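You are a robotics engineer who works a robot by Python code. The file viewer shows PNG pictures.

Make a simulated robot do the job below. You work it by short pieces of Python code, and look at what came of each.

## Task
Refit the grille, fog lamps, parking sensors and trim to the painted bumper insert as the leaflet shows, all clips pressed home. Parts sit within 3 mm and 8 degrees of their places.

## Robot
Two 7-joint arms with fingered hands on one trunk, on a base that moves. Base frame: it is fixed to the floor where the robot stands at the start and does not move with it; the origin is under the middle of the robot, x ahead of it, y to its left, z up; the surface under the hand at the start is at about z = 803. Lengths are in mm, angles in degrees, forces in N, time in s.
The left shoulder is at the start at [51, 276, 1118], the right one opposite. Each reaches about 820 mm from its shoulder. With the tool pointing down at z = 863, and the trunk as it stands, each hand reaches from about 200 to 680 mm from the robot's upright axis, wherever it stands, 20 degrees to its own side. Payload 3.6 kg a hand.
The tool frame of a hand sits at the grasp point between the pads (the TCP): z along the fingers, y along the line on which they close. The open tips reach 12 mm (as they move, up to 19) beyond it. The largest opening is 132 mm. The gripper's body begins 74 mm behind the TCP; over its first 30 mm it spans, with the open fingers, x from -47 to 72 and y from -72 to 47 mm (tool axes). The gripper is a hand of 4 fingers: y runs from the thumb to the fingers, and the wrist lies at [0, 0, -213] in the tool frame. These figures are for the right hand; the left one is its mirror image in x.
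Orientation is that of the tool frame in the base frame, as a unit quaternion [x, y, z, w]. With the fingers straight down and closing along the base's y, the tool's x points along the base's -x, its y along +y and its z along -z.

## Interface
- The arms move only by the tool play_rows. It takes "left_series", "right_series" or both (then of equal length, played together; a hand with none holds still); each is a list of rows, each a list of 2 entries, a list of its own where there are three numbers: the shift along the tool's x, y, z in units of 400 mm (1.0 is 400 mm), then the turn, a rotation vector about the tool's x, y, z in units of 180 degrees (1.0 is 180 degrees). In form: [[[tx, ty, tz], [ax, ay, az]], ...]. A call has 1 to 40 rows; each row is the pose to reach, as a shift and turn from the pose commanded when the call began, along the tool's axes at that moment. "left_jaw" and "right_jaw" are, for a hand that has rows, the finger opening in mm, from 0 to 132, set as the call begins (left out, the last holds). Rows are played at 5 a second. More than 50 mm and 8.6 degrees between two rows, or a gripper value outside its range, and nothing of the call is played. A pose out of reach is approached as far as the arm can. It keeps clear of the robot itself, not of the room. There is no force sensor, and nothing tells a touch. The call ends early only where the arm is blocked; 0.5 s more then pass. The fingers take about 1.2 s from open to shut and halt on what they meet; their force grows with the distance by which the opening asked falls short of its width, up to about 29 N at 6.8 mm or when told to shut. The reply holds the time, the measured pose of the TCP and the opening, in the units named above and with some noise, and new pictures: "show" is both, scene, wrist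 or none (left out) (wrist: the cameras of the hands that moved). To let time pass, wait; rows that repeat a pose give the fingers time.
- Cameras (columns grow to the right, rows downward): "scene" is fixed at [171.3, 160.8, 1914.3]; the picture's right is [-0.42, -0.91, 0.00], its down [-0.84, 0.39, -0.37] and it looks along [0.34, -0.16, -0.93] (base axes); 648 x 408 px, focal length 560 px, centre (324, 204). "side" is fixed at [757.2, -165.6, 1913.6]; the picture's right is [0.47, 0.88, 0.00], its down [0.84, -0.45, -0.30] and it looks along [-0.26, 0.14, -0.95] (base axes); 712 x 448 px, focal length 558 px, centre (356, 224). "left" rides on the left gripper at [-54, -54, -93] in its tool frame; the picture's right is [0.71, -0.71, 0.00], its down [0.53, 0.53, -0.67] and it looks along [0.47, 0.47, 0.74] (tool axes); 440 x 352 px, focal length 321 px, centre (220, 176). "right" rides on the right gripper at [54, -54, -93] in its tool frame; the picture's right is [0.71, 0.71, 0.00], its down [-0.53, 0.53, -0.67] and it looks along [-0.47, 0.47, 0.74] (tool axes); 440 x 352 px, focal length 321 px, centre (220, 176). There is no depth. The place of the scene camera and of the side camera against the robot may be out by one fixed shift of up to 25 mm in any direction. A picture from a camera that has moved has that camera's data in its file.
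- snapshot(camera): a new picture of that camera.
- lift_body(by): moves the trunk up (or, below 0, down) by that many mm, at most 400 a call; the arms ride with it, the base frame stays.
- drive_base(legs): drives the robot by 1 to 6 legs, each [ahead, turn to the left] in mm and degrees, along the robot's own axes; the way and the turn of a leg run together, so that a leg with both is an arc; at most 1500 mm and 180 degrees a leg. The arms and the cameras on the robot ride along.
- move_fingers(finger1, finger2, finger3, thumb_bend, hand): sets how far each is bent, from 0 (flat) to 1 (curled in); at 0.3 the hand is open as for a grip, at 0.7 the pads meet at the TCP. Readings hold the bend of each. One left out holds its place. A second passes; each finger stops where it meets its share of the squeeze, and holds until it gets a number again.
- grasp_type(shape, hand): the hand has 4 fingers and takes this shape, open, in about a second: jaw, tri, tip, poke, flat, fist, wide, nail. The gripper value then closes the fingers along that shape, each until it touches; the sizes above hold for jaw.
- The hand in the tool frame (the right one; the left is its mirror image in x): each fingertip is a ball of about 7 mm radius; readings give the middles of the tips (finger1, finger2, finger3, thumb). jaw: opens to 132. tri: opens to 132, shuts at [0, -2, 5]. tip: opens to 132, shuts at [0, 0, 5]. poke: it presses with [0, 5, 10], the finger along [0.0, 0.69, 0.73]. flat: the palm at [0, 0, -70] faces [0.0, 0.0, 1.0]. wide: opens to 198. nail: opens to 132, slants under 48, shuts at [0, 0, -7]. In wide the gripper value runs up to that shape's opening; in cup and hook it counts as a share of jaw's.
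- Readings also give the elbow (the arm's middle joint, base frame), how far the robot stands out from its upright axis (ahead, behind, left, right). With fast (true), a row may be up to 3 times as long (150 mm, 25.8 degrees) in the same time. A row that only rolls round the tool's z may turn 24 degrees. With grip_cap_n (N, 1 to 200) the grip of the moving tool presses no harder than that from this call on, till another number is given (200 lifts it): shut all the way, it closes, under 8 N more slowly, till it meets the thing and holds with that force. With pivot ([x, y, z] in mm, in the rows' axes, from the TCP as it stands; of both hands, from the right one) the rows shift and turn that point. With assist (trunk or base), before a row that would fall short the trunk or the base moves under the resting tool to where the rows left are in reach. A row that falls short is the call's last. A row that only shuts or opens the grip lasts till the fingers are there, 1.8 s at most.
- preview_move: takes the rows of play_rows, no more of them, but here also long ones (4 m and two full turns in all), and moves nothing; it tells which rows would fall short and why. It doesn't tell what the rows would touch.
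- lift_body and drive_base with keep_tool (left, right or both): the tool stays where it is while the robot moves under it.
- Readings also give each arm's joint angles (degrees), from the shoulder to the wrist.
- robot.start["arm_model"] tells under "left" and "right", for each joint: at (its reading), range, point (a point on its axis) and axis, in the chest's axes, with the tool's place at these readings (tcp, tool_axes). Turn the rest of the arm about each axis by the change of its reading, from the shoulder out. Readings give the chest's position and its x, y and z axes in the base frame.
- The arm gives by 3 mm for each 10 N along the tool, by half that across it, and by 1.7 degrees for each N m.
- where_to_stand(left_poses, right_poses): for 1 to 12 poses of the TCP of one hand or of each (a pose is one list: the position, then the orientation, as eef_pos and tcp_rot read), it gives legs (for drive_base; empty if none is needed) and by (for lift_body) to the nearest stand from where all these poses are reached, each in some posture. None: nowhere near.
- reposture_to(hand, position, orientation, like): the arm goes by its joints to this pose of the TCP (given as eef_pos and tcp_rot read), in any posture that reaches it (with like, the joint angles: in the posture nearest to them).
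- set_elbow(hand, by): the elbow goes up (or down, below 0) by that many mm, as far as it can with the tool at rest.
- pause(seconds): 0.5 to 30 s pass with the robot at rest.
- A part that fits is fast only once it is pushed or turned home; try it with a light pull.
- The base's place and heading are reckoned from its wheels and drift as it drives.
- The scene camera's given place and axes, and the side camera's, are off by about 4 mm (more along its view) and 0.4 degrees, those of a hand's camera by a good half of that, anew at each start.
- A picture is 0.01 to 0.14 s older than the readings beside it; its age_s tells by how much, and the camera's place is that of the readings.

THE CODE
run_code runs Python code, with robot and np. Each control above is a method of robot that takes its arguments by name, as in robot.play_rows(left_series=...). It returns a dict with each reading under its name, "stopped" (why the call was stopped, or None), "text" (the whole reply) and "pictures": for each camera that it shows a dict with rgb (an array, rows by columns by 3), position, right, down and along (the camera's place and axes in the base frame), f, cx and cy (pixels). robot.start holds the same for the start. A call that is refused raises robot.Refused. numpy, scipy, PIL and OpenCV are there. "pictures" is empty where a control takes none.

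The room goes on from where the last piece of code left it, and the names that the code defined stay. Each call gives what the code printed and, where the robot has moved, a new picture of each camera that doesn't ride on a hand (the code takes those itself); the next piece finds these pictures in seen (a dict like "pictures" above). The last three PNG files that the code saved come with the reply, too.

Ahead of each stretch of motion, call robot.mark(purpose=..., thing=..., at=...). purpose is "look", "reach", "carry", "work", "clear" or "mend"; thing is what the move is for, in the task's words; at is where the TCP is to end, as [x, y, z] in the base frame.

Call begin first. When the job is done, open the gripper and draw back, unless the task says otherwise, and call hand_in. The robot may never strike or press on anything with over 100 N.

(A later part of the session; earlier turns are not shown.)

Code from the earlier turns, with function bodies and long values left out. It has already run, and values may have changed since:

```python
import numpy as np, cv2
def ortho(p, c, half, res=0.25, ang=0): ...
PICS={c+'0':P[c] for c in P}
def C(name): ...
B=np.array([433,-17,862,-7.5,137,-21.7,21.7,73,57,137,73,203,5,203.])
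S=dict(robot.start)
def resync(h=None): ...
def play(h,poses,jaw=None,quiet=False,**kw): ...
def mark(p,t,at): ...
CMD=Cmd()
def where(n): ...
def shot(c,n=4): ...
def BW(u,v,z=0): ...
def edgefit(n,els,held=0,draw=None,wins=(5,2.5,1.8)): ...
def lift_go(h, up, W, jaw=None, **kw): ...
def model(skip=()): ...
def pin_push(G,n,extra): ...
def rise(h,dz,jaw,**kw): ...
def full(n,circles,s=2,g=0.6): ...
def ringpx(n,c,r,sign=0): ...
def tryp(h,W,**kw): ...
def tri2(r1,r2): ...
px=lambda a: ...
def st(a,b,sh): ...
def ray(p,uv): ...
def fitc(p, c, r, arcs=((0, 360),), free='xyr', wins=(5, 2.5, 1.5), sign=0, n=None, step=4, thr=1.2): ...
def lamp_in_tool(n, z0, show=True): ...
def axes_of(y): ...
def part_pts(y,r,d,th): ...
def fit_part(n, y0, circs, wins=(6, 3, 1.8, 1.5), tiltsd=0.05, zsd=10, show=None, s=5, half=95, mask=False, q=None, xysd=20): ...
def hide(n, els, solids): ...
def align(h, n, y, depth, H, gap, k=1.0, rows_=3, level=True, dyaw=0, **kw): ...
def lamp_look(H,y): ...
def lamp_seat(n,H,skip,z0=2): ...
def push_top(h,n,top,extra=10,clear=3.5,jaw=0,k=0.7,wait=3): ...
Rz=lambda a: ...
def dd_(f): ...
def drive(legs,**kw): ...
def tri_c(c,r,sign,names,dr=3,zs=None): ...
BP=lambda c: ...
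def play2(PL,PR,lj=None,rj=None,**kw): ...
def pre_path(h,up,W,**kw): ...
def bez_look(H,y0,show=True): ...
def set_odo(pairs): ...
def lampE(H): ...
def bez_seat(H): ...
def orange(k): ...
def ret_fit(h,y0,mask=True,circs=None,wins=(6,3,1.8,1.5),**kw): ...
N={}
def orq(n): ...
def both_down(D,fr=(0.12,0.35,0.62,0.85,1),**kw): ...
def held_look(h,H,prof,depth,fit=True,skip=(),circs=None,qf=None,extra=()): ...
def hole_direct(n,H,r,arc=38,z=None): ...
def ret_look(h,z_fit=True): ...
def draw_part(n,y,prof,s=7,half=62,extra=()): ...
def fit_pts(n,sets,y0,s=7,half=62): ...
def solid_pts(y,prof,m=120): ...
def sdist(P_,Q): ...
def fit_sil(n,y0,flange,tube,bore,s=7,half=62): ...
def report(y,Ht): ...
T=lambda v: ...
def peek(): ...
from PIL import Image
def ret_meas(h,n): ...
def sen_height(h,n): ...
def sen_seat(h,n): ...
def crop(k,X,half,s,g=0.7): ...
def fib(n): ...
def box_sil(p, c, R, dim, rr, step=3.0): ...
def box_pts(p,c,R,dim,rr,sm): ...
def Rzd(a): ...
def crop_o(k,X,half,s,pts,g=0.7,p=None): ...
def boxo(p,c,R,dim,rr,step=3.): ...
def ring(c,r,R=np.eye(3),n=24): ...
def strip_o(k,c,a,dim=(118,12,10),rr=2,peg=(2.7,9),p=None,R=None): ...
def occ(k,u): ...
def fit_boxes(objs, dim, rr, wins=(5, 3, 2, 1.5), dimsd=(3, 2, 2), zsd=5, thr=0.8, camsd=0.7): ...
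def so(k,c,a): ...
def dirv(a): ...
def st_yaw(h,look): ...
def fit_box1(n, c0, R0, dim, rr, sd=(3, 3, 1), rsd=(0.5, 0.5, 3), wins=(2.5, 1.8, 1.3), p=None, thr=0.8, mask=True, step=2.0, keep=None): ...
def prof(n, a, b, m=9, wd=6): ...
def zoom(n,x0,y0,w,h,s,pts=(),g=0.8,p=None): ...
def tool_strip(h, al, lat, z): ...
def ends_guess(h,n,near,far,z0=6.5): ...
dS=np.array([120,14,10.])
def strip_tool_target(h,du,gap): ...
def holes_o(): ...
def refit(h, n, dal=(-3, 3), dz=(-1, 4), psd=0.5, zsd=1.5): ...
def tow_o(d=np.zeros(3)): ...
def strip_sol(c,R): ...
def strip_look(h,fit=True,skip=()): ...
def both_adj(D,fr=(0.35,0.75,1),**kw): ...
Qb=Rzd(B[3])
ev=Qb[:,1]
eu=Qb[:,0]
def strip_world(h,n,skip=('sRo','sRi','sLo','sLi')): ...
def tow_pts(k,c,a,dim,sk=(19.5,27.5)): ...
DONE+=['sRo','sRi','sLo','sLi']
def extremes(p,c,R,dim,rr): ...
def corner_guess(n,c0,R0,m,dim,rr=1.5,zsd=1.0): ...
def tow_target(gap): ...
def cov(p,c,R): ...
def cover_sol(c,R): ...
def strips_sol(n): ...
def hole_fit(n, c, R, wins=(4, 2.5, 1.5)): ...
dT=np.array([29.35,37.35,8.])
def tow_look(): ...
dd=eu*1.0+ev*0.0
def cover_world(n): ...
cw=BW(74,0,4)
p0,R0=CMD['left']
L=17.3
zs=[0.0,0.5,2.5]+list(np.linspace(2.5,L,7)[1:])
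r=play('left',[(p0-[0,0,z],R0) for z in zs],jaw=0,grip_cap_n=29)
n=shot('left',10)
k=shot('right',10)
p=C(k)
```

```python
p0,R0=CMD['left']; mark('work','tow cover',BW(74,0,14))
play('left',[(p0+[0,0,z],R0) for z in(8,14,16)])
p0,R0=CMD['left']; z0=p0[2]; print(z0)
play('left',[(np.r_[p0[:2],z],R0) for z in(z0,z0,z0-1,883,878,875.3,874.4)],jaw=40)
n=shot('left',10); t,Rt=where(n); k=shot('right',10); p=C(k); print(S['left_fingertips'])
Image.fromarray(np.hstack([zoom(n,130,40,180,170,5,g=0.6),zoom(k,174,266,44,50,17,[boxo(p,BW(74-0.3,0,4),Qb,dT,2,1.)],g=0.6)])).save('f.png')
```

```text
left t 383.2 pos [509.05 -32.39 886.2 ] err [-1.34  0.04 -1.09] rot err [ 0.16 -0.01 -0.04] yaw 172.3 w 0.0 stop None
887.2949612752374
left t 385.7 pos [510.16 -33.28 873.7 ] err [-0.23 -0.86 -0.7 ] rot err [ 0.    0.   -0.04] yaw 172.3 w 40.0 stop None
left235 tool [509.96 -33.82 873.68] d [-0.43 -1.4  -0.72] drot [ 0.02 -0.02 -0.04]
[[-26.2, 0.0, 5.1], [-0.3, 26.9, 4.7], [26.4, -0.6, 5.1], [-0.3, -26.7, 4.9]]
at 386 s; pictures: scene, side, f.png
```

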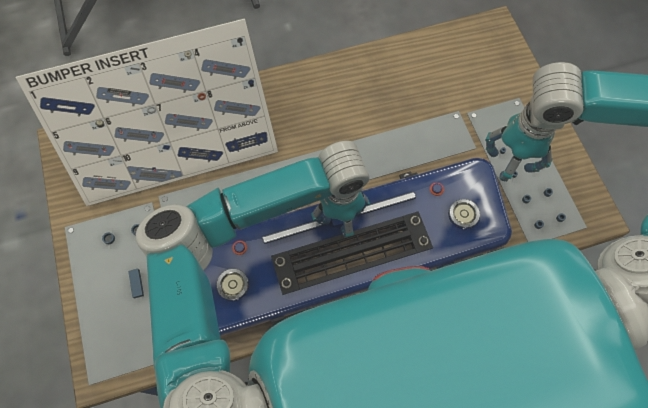

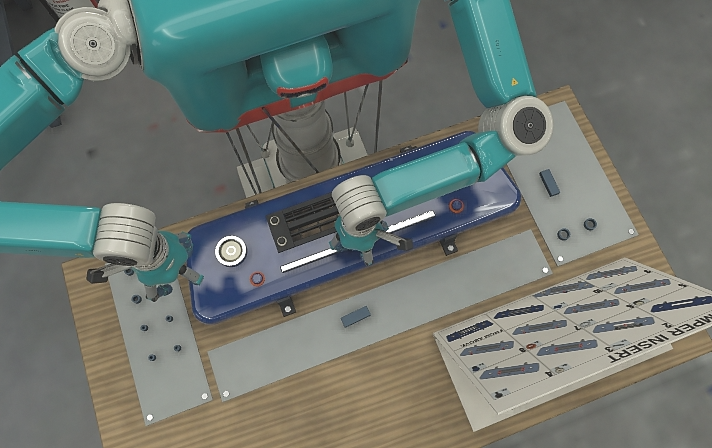

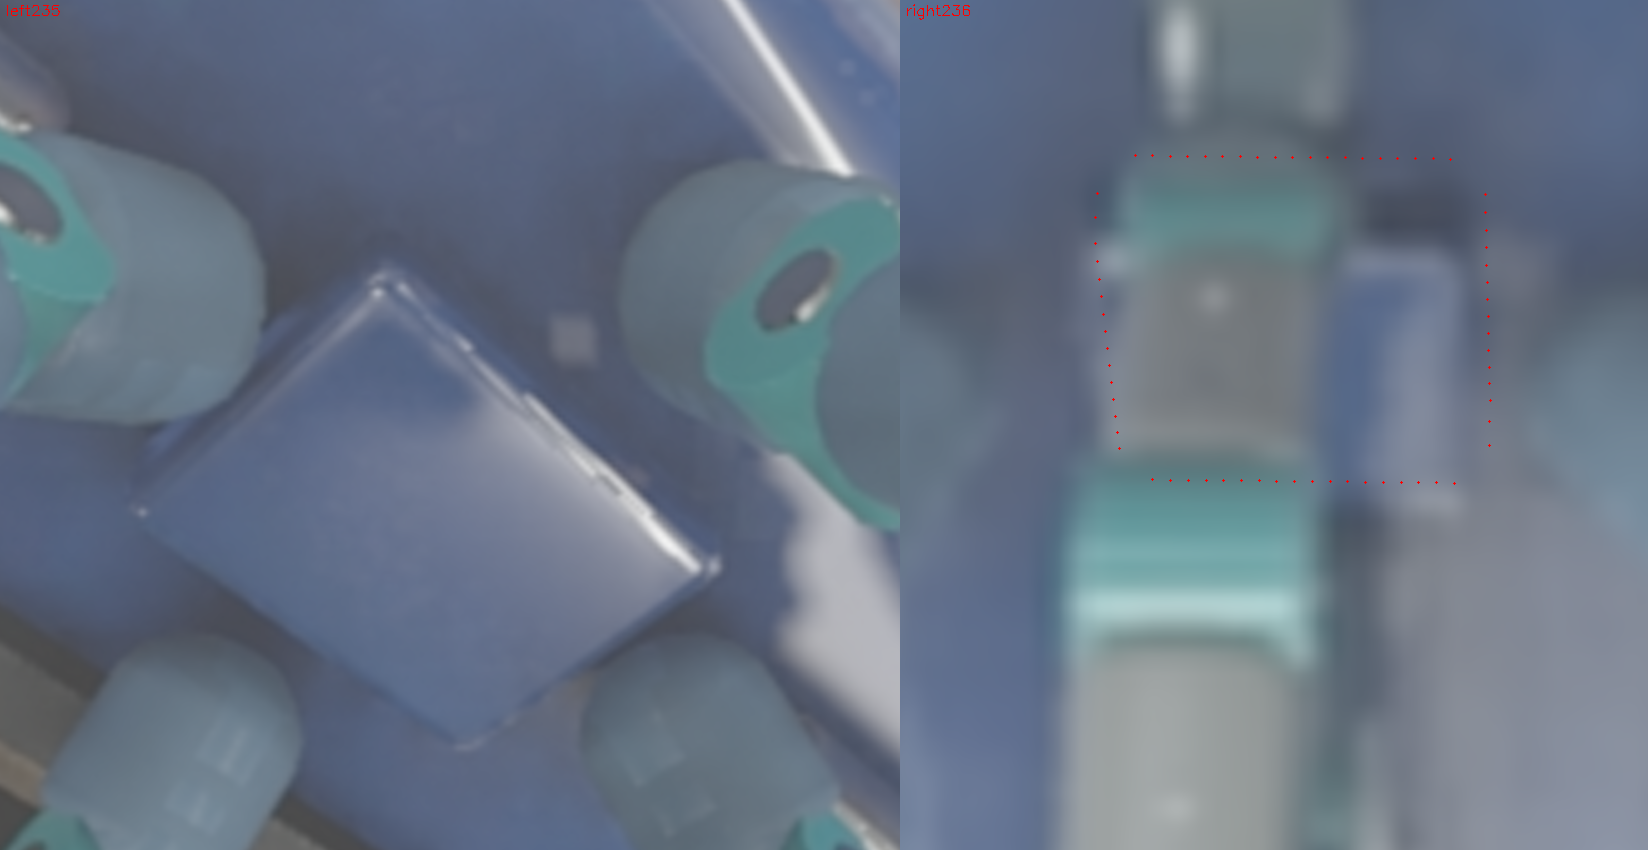

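```python
p0,R0=CMD['left']
play('left',[(p0,R0)]*2,jaw=0,grip_cap_n=10)
n0=shot('left',10); where(n0); k0=shot('right',10); print(S['left_fingertips'])
play('left',[(p0+[0,0,z],R0) for z in(1.5,3,3.5)])
n1=shot('left',10); where(n1); k1=shot('right',10); print(S['left_fingertips'])
Image.fromarray(np.vstack([np.hstack([zoom(n,100,30,210,170,4,g=0.6),zoom(k,176,266,40,40,17,g=0.6)]) for n,k in((n0,k0),(n1,k1))])).save('g.png')
```

```text
left t 387.1 pos [509.86 -33.08 874.2 ] err [-0.53 -0.66 -0.2 ] rot err [ 0.    0.   -0.04] yaw 172.3 w 28.9 stop None
left237 tool [509.66 -33.63 874.18] d [-0.73 -1.2  -0.22] drot [ 0.01 -0.02 -0.04]
[[-23.4, -0.2, 4.7], [0.1, 19.7, 4.4], [23.1, 0.5, 4.3], [0.2, -17.6, 5.0]]
left t 388.2 pos [509.25 -32.39 877.4 ] err [-1.14  0.04 -0.5 ] rot err [ 0.09  0.08 -0.04] yaw 172.3 w 27.6 stop None
left239 tool [508.89 -32.64 878.08] d [-1.5  -0.21  0.18] drot [ 0.13  0.06 -0.04]
[[-20.1, 0.4, 3.8], [-0.6, 16.7, 4.1], [19.8, 0.6, 3.4], [0.4, -13.9, 2.7]]
at 388 s; pictures: scene, side, g.png
```

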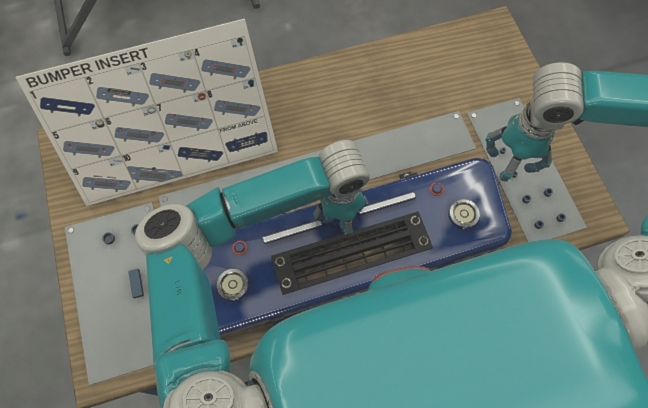

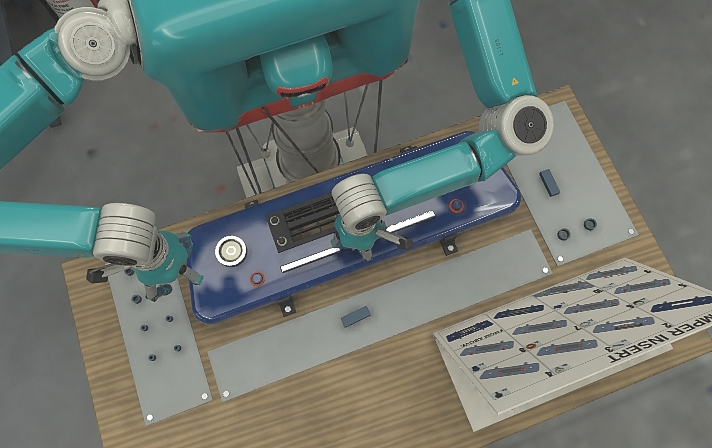

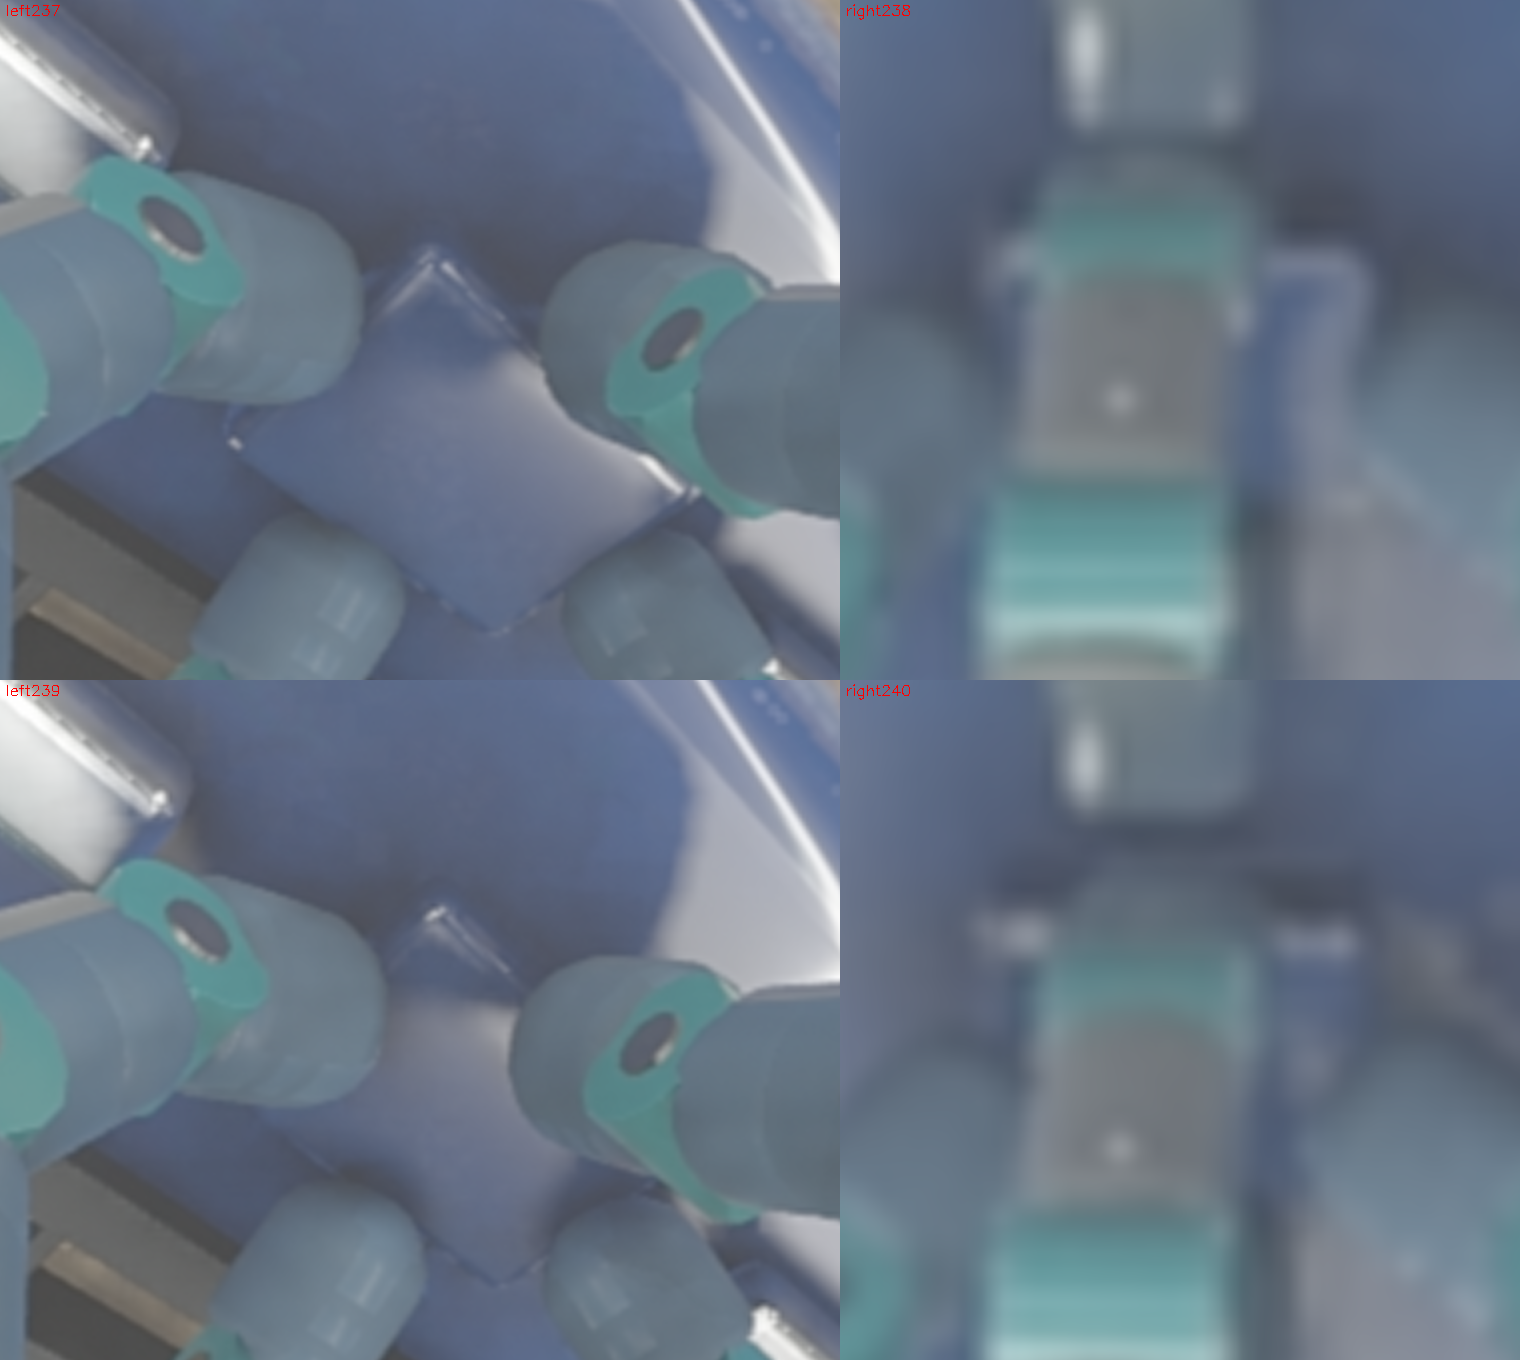

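```python
p0,R0=CMD['left']; g=BW(74.2,108,0)+[1.7,1.2,0]
mark('work','chrome trim strip',g+[0,0,14])
lift_go('left',[1,6],[(np.r_[p0[:2],893.],172.4),(np.r_[g[:2],893.],217.4),(np.r_[g[:2],874.9],217.4)],jaw=38,rad=12)
n=shot('left',10); t,Rt=where(n); print(S['left_fingertips'])
Image.fromarray(zoom(n,110,0,220,320,3,g=0.7)).save('h.png')
```

```text
left t 391.0 pos [524.19  73.98 874.4 ] err [ 0.25 -0.9  -0.5 ] rot err [-0.31 -0.1   0.13] yaw -142.5 w 38.2 stop None
left241 tool [523.87  73.82 874.46] d [-0.06 -1.06 -0.44] drot [-0.25 -0.07  0.16]
[[-25.7, -0.2, 4.5], [-0.1, 26.2, 5.6], [25.3, 0.1, 5.4], [0.5, -25.3, 4.8]]
at 391 s; pictures: scene, side, h.png
```

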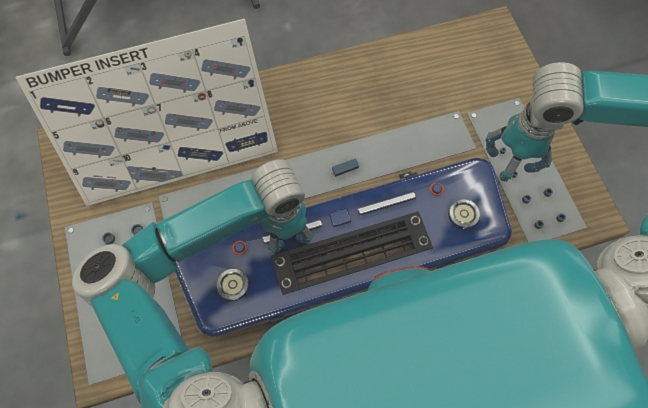

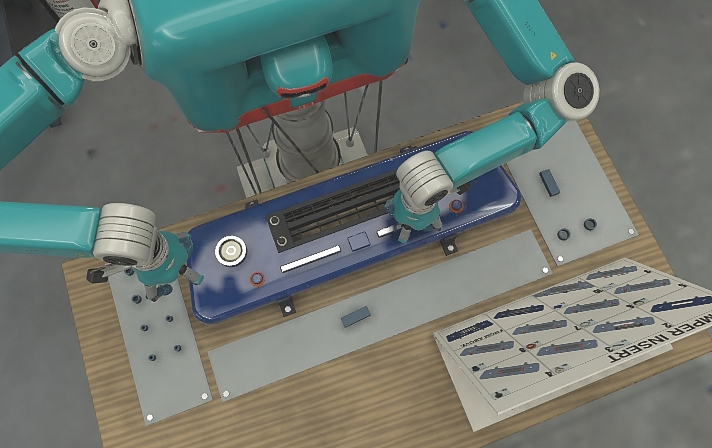

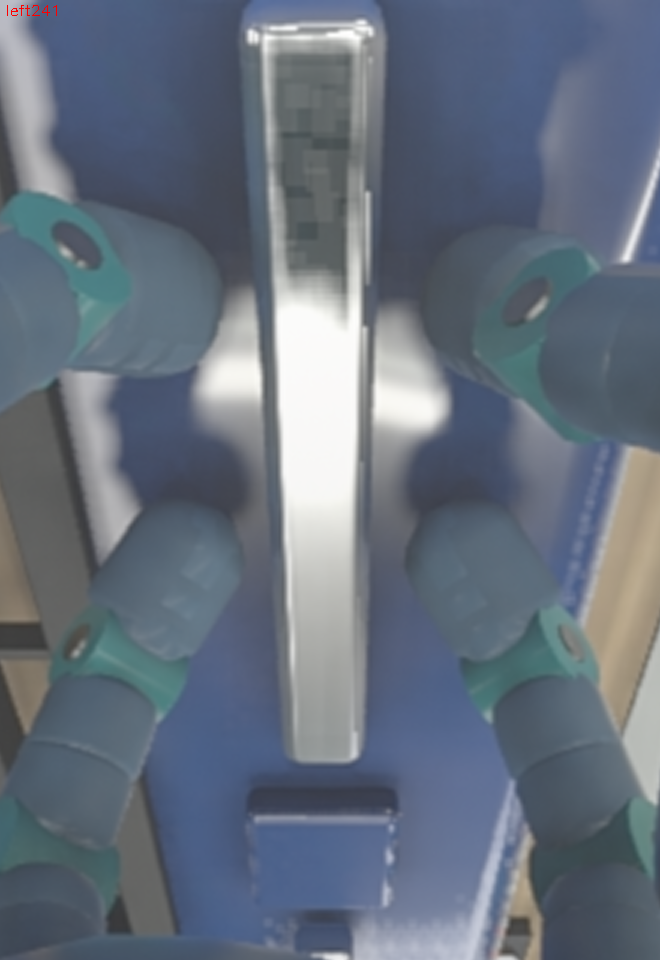

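```python
p0,R0=CMD['left']
play('left',[(p0,R0)]*2,jaw=0,grip_cap_n=9)
n0=shot('left',10); where(n0); print(S['left_fingertips'])
play('left',[(p0+[0,0,z],R0) for z in(1.5,3,3.5)])
n1=shot('left',10); where(n1); print(S['left_fingertips'])
Image.fromarray(np.hstack([zoom(n,150,0,140,320,4,g=0.7) for n in(n0,n1)])).save('i.png')
```

```text
left t 392.5 pos [524.08  74.08 874.2 ] err [ 0.15 -0.8  -0.7 ] rot err [-0.31 -0.1   0.13] yaw -142.5 w 17.3 stop None
left242 tool [523.81  73.92 874.26] d [-0.13 -0.96 -0.64] drot [-0.25 -0.08  0.12]
[[-17.2, 0.8, 4.8], [0.4, 17.1, 4.9], [14.7, 0.0, 5.0], [0.0, -14.1, 5.2]]
left t 393.3 pos [524.98  74.78 875.8 ] err [ 1.05 -0.09 -2.6 ] rot err [-0.1   0.05  0.03] yaw -142.6 w 17.3 stop None
left243 tool [523.85  73.85 875.57] d [-0.08 -1.03 -2.83] drot [-0.1   0.04  0.05]
[[-17.2, 0.8, 4.8], [0.4, 17.1, 4.9], [14.7, 0.0, 5.0], [-0.2, -14.8, 6.4]]
at 393 s; pictures: scene, side, i.png
```

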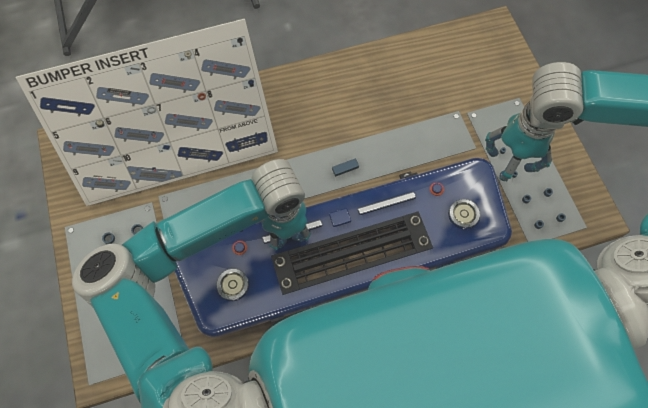

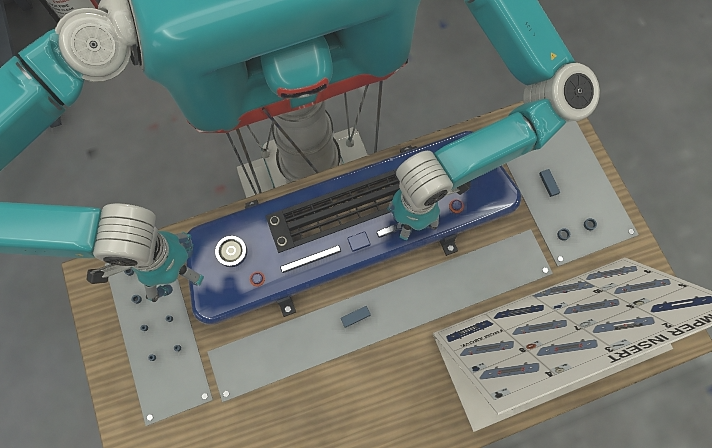

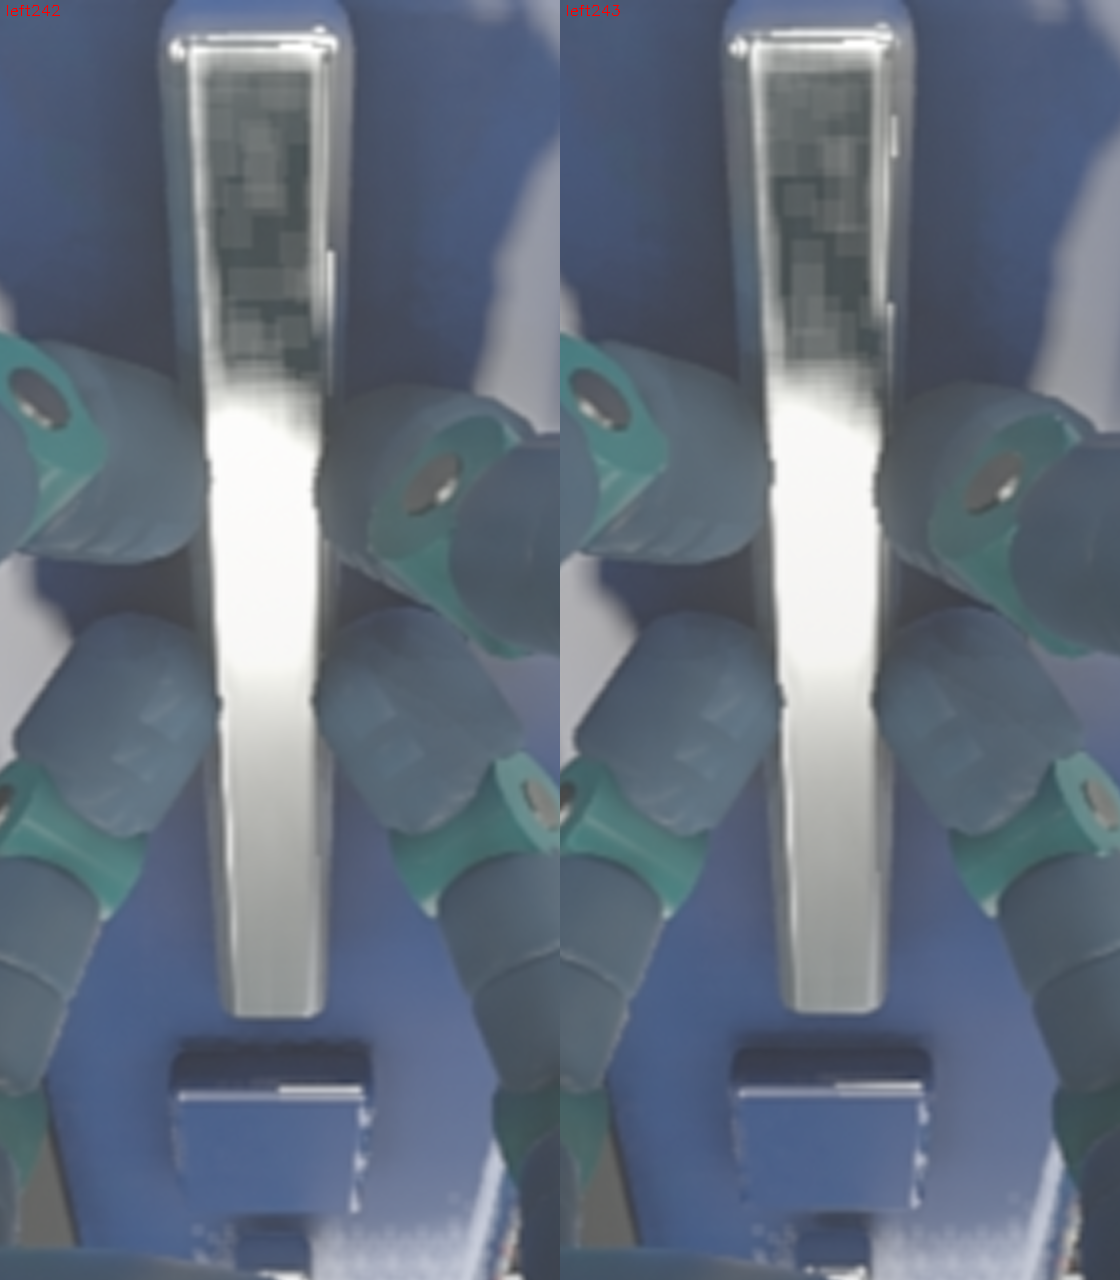

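```python
tg=np.array([520,390,990.]); mark('clear','chrome trim strip',tg); p0,R0=CMD['left']
lift_go('left',[-1,3,14],[(np.r_[p0[:2],935.],217.4),(tg,205.)],jaw=50,rad=40)
a=shot('side',10); b=shot('scene',10)
Image.fromarray(ortho(C(a),BW(0,0,0),330,0.45,B[3]) if False else full(a,[],2)).save('j.png'); Image.fromarray(full(b,[],2)).save('k.png')
n=shot('left',10); k=shot('right',10)
Image.fromarray(np.hstack([full(n,[],2),full(k,[],2)])).save('l.png')
```

```text
left t 396.9 pos [520.4  389.67 988.8 ] err [ 0.4  -0.33 -1.2 ] rot err [-0.12 -0.19  0.16] yaw -154.8 w 50.0 stop None
at 397 s; pictures: scene, side, j.png, k.png, l.png
```

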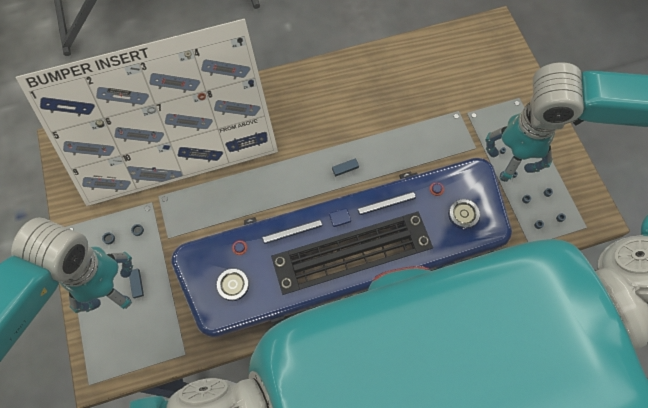

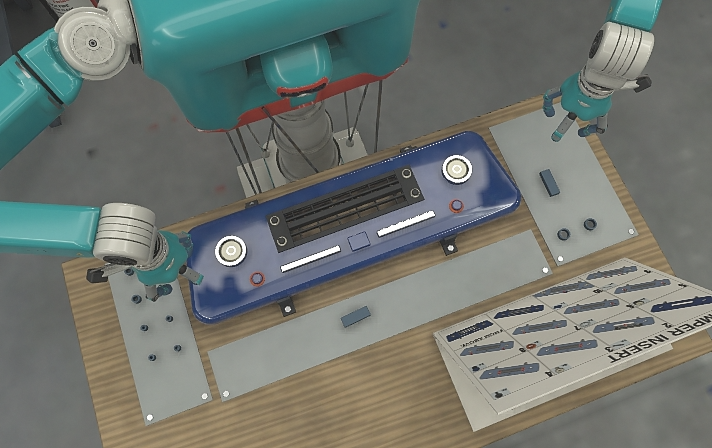

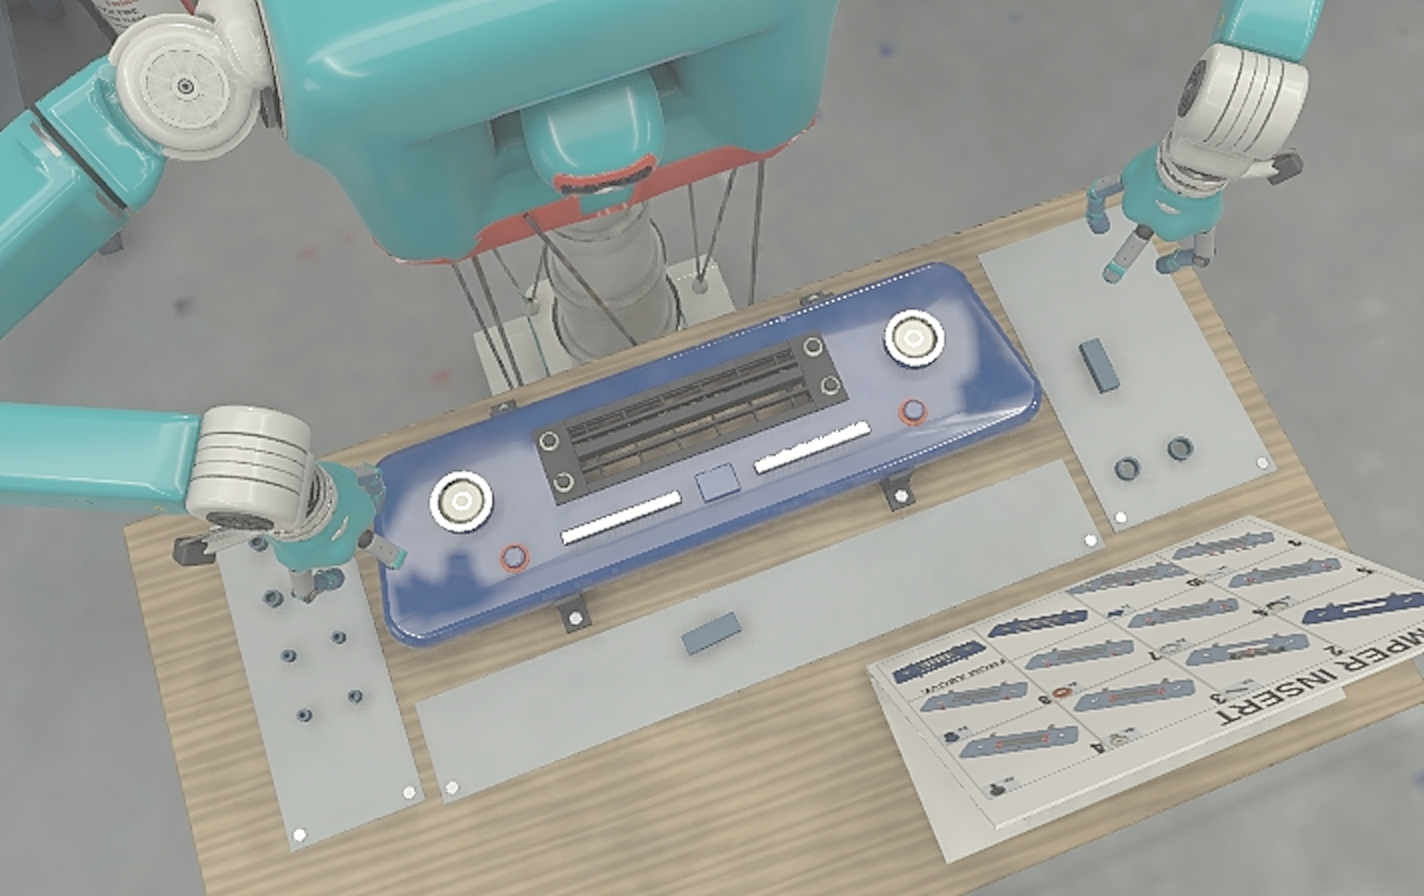

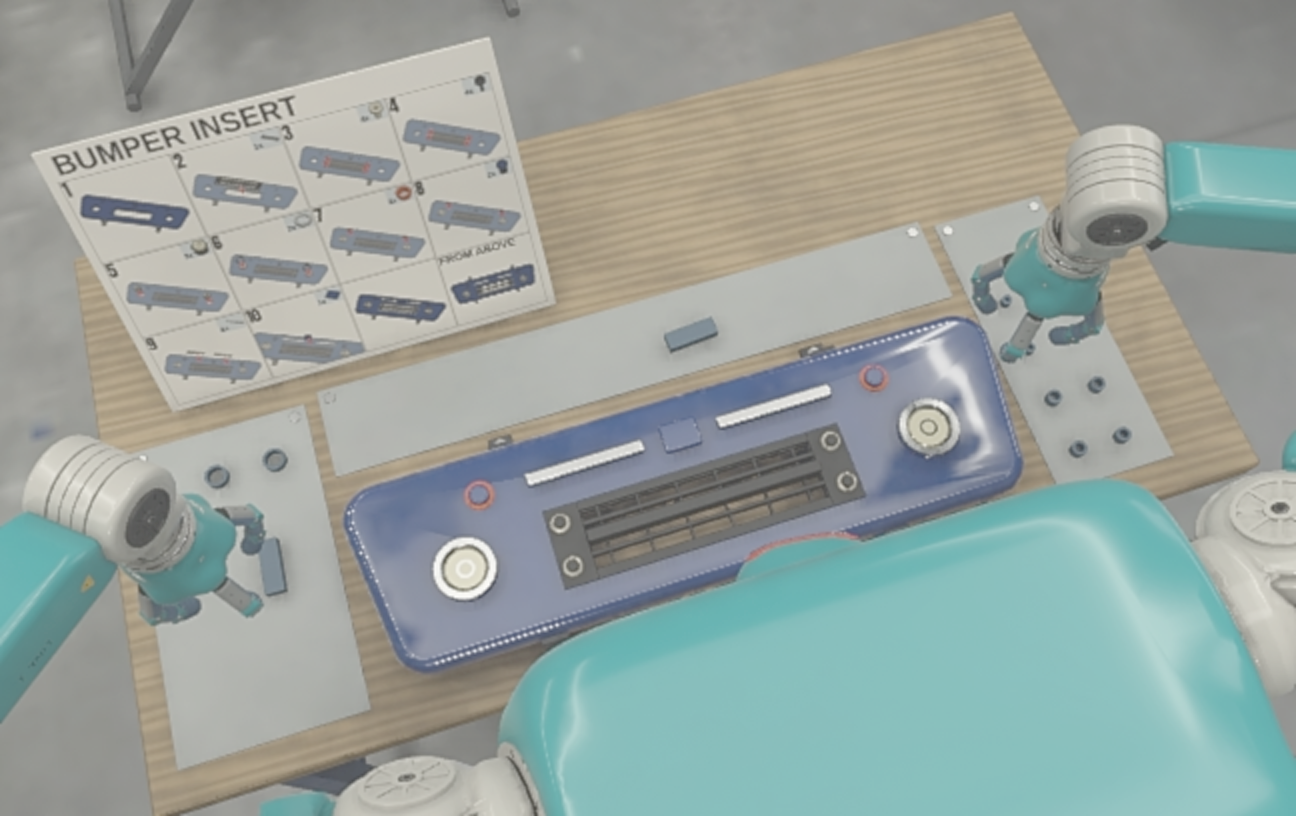

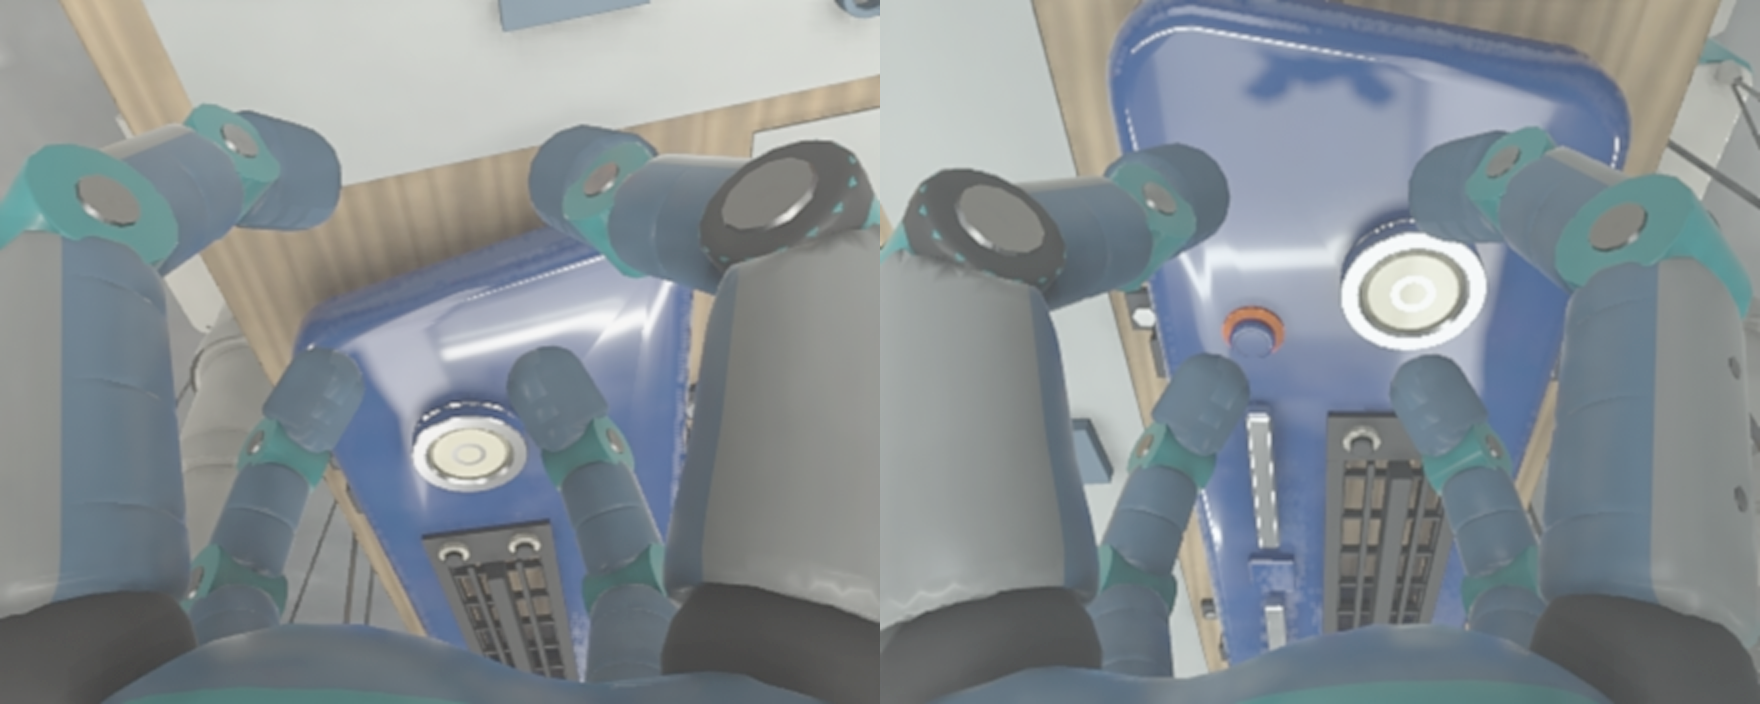

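```python
f0=[k for k in PICS if k.startswith('side')][0]; s0=[k for k in PICS if k.startswith('scene')][0]; print(f0,s0)
A=np.vstack([full(f0,[],2)[150:896],full(a,[],2)[150:896]])
Image.fromarray(A).save('m.png')
Image.fromarray(np.vstack([full(s0,[],2)[150:790],full(b,[],2)[150:790]])).save('n.png')
```

```text
side0 scene0
at 397 s; pictures: m.png, n.png
```

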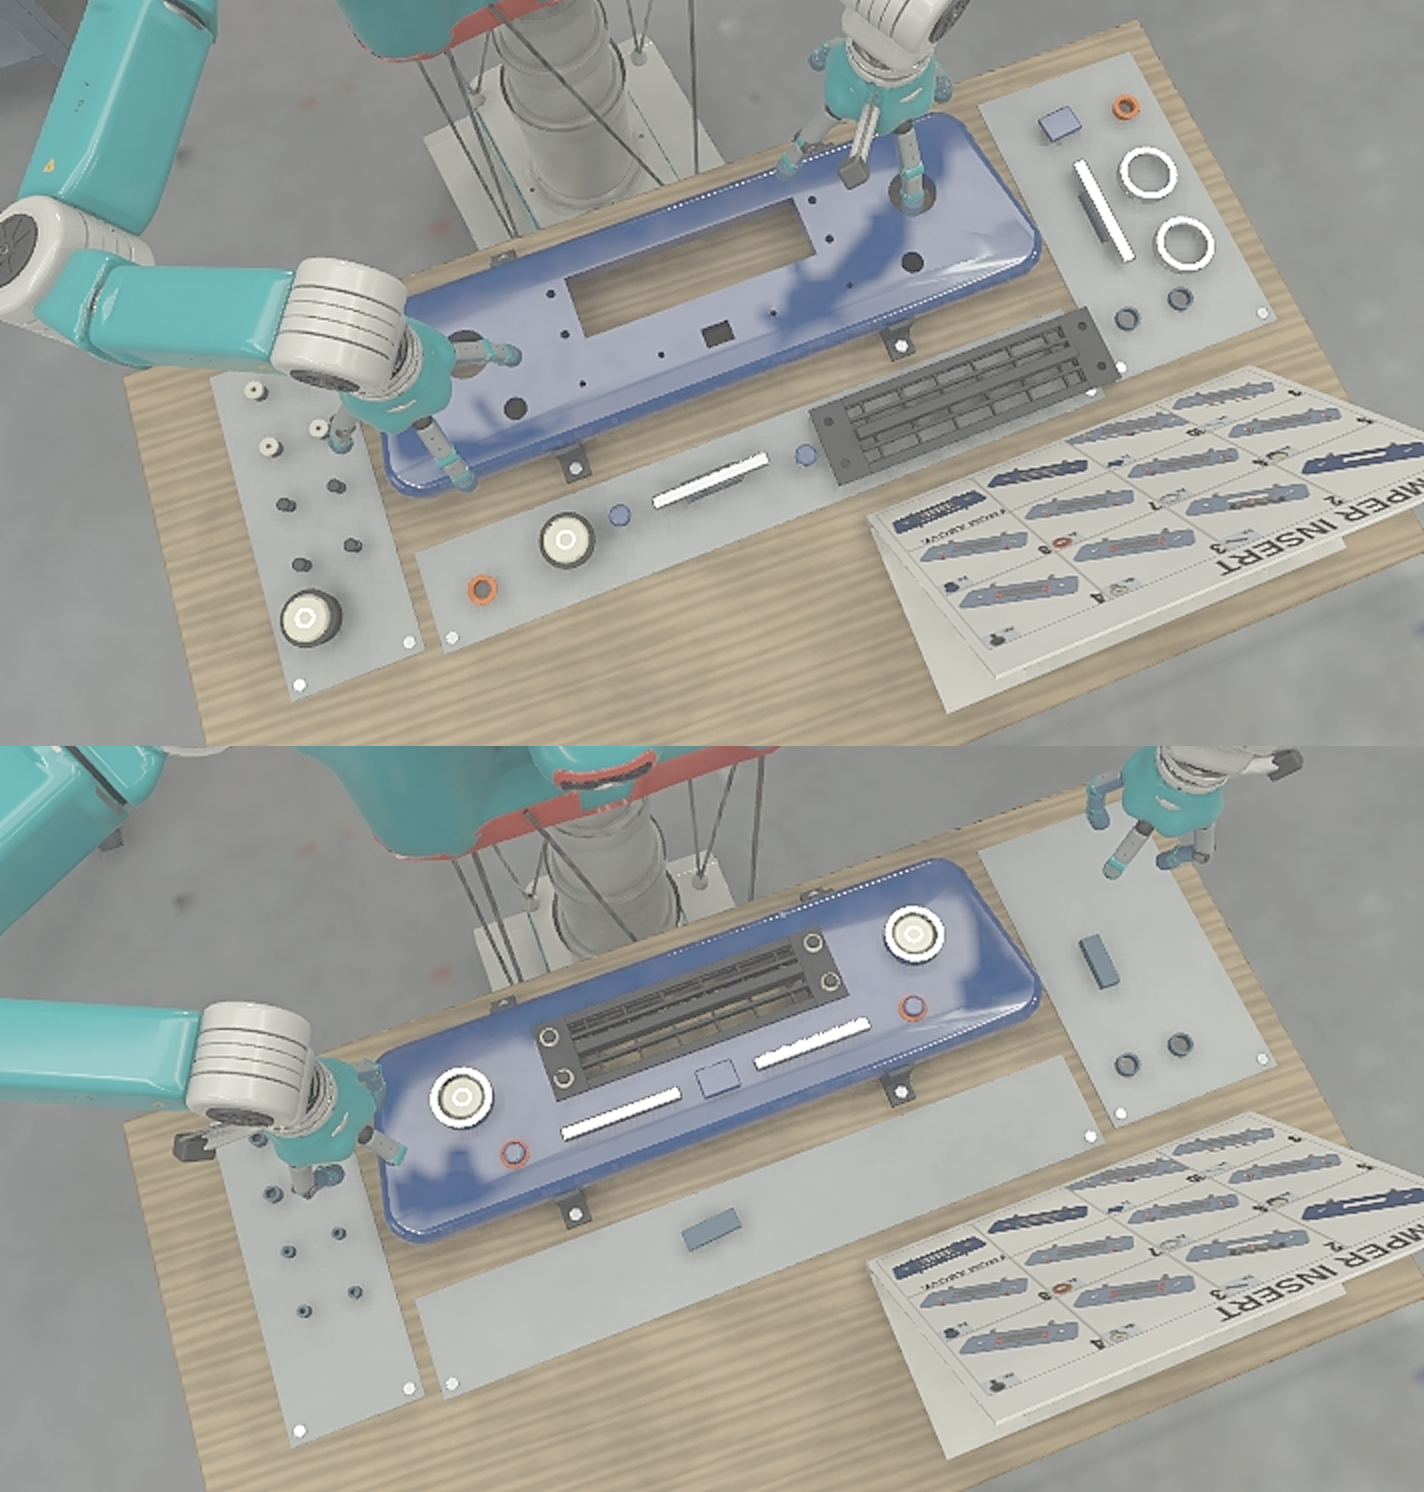

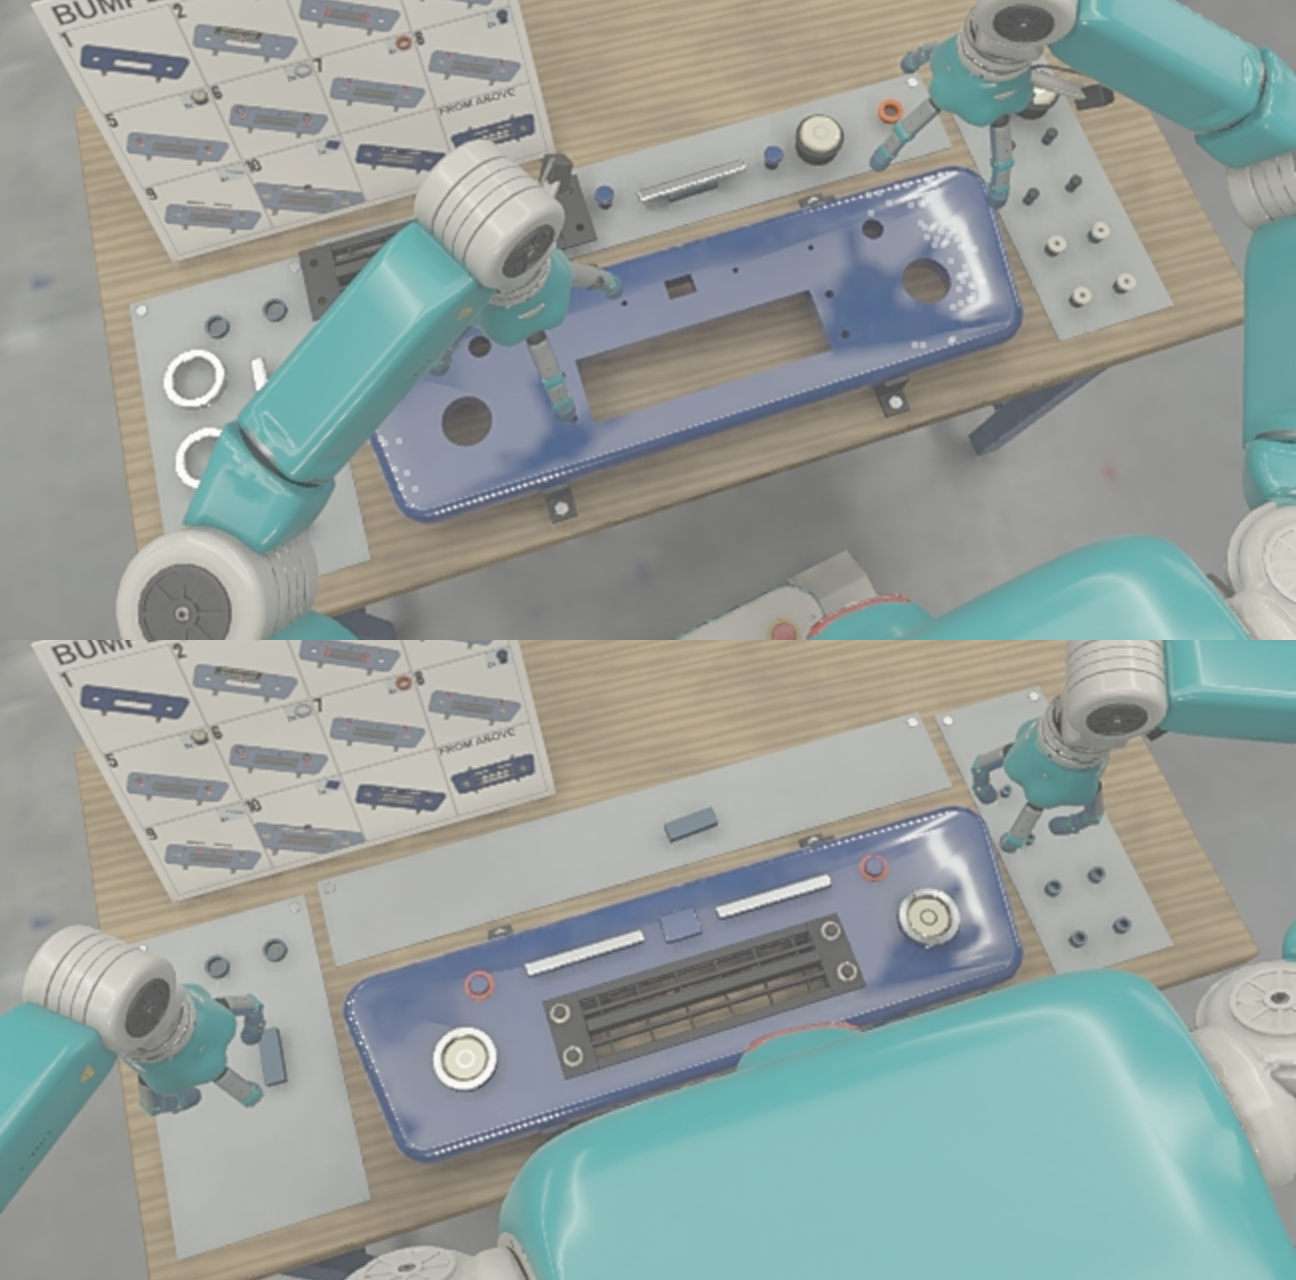

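Request:
hand_in()

```text
Handed in.
```

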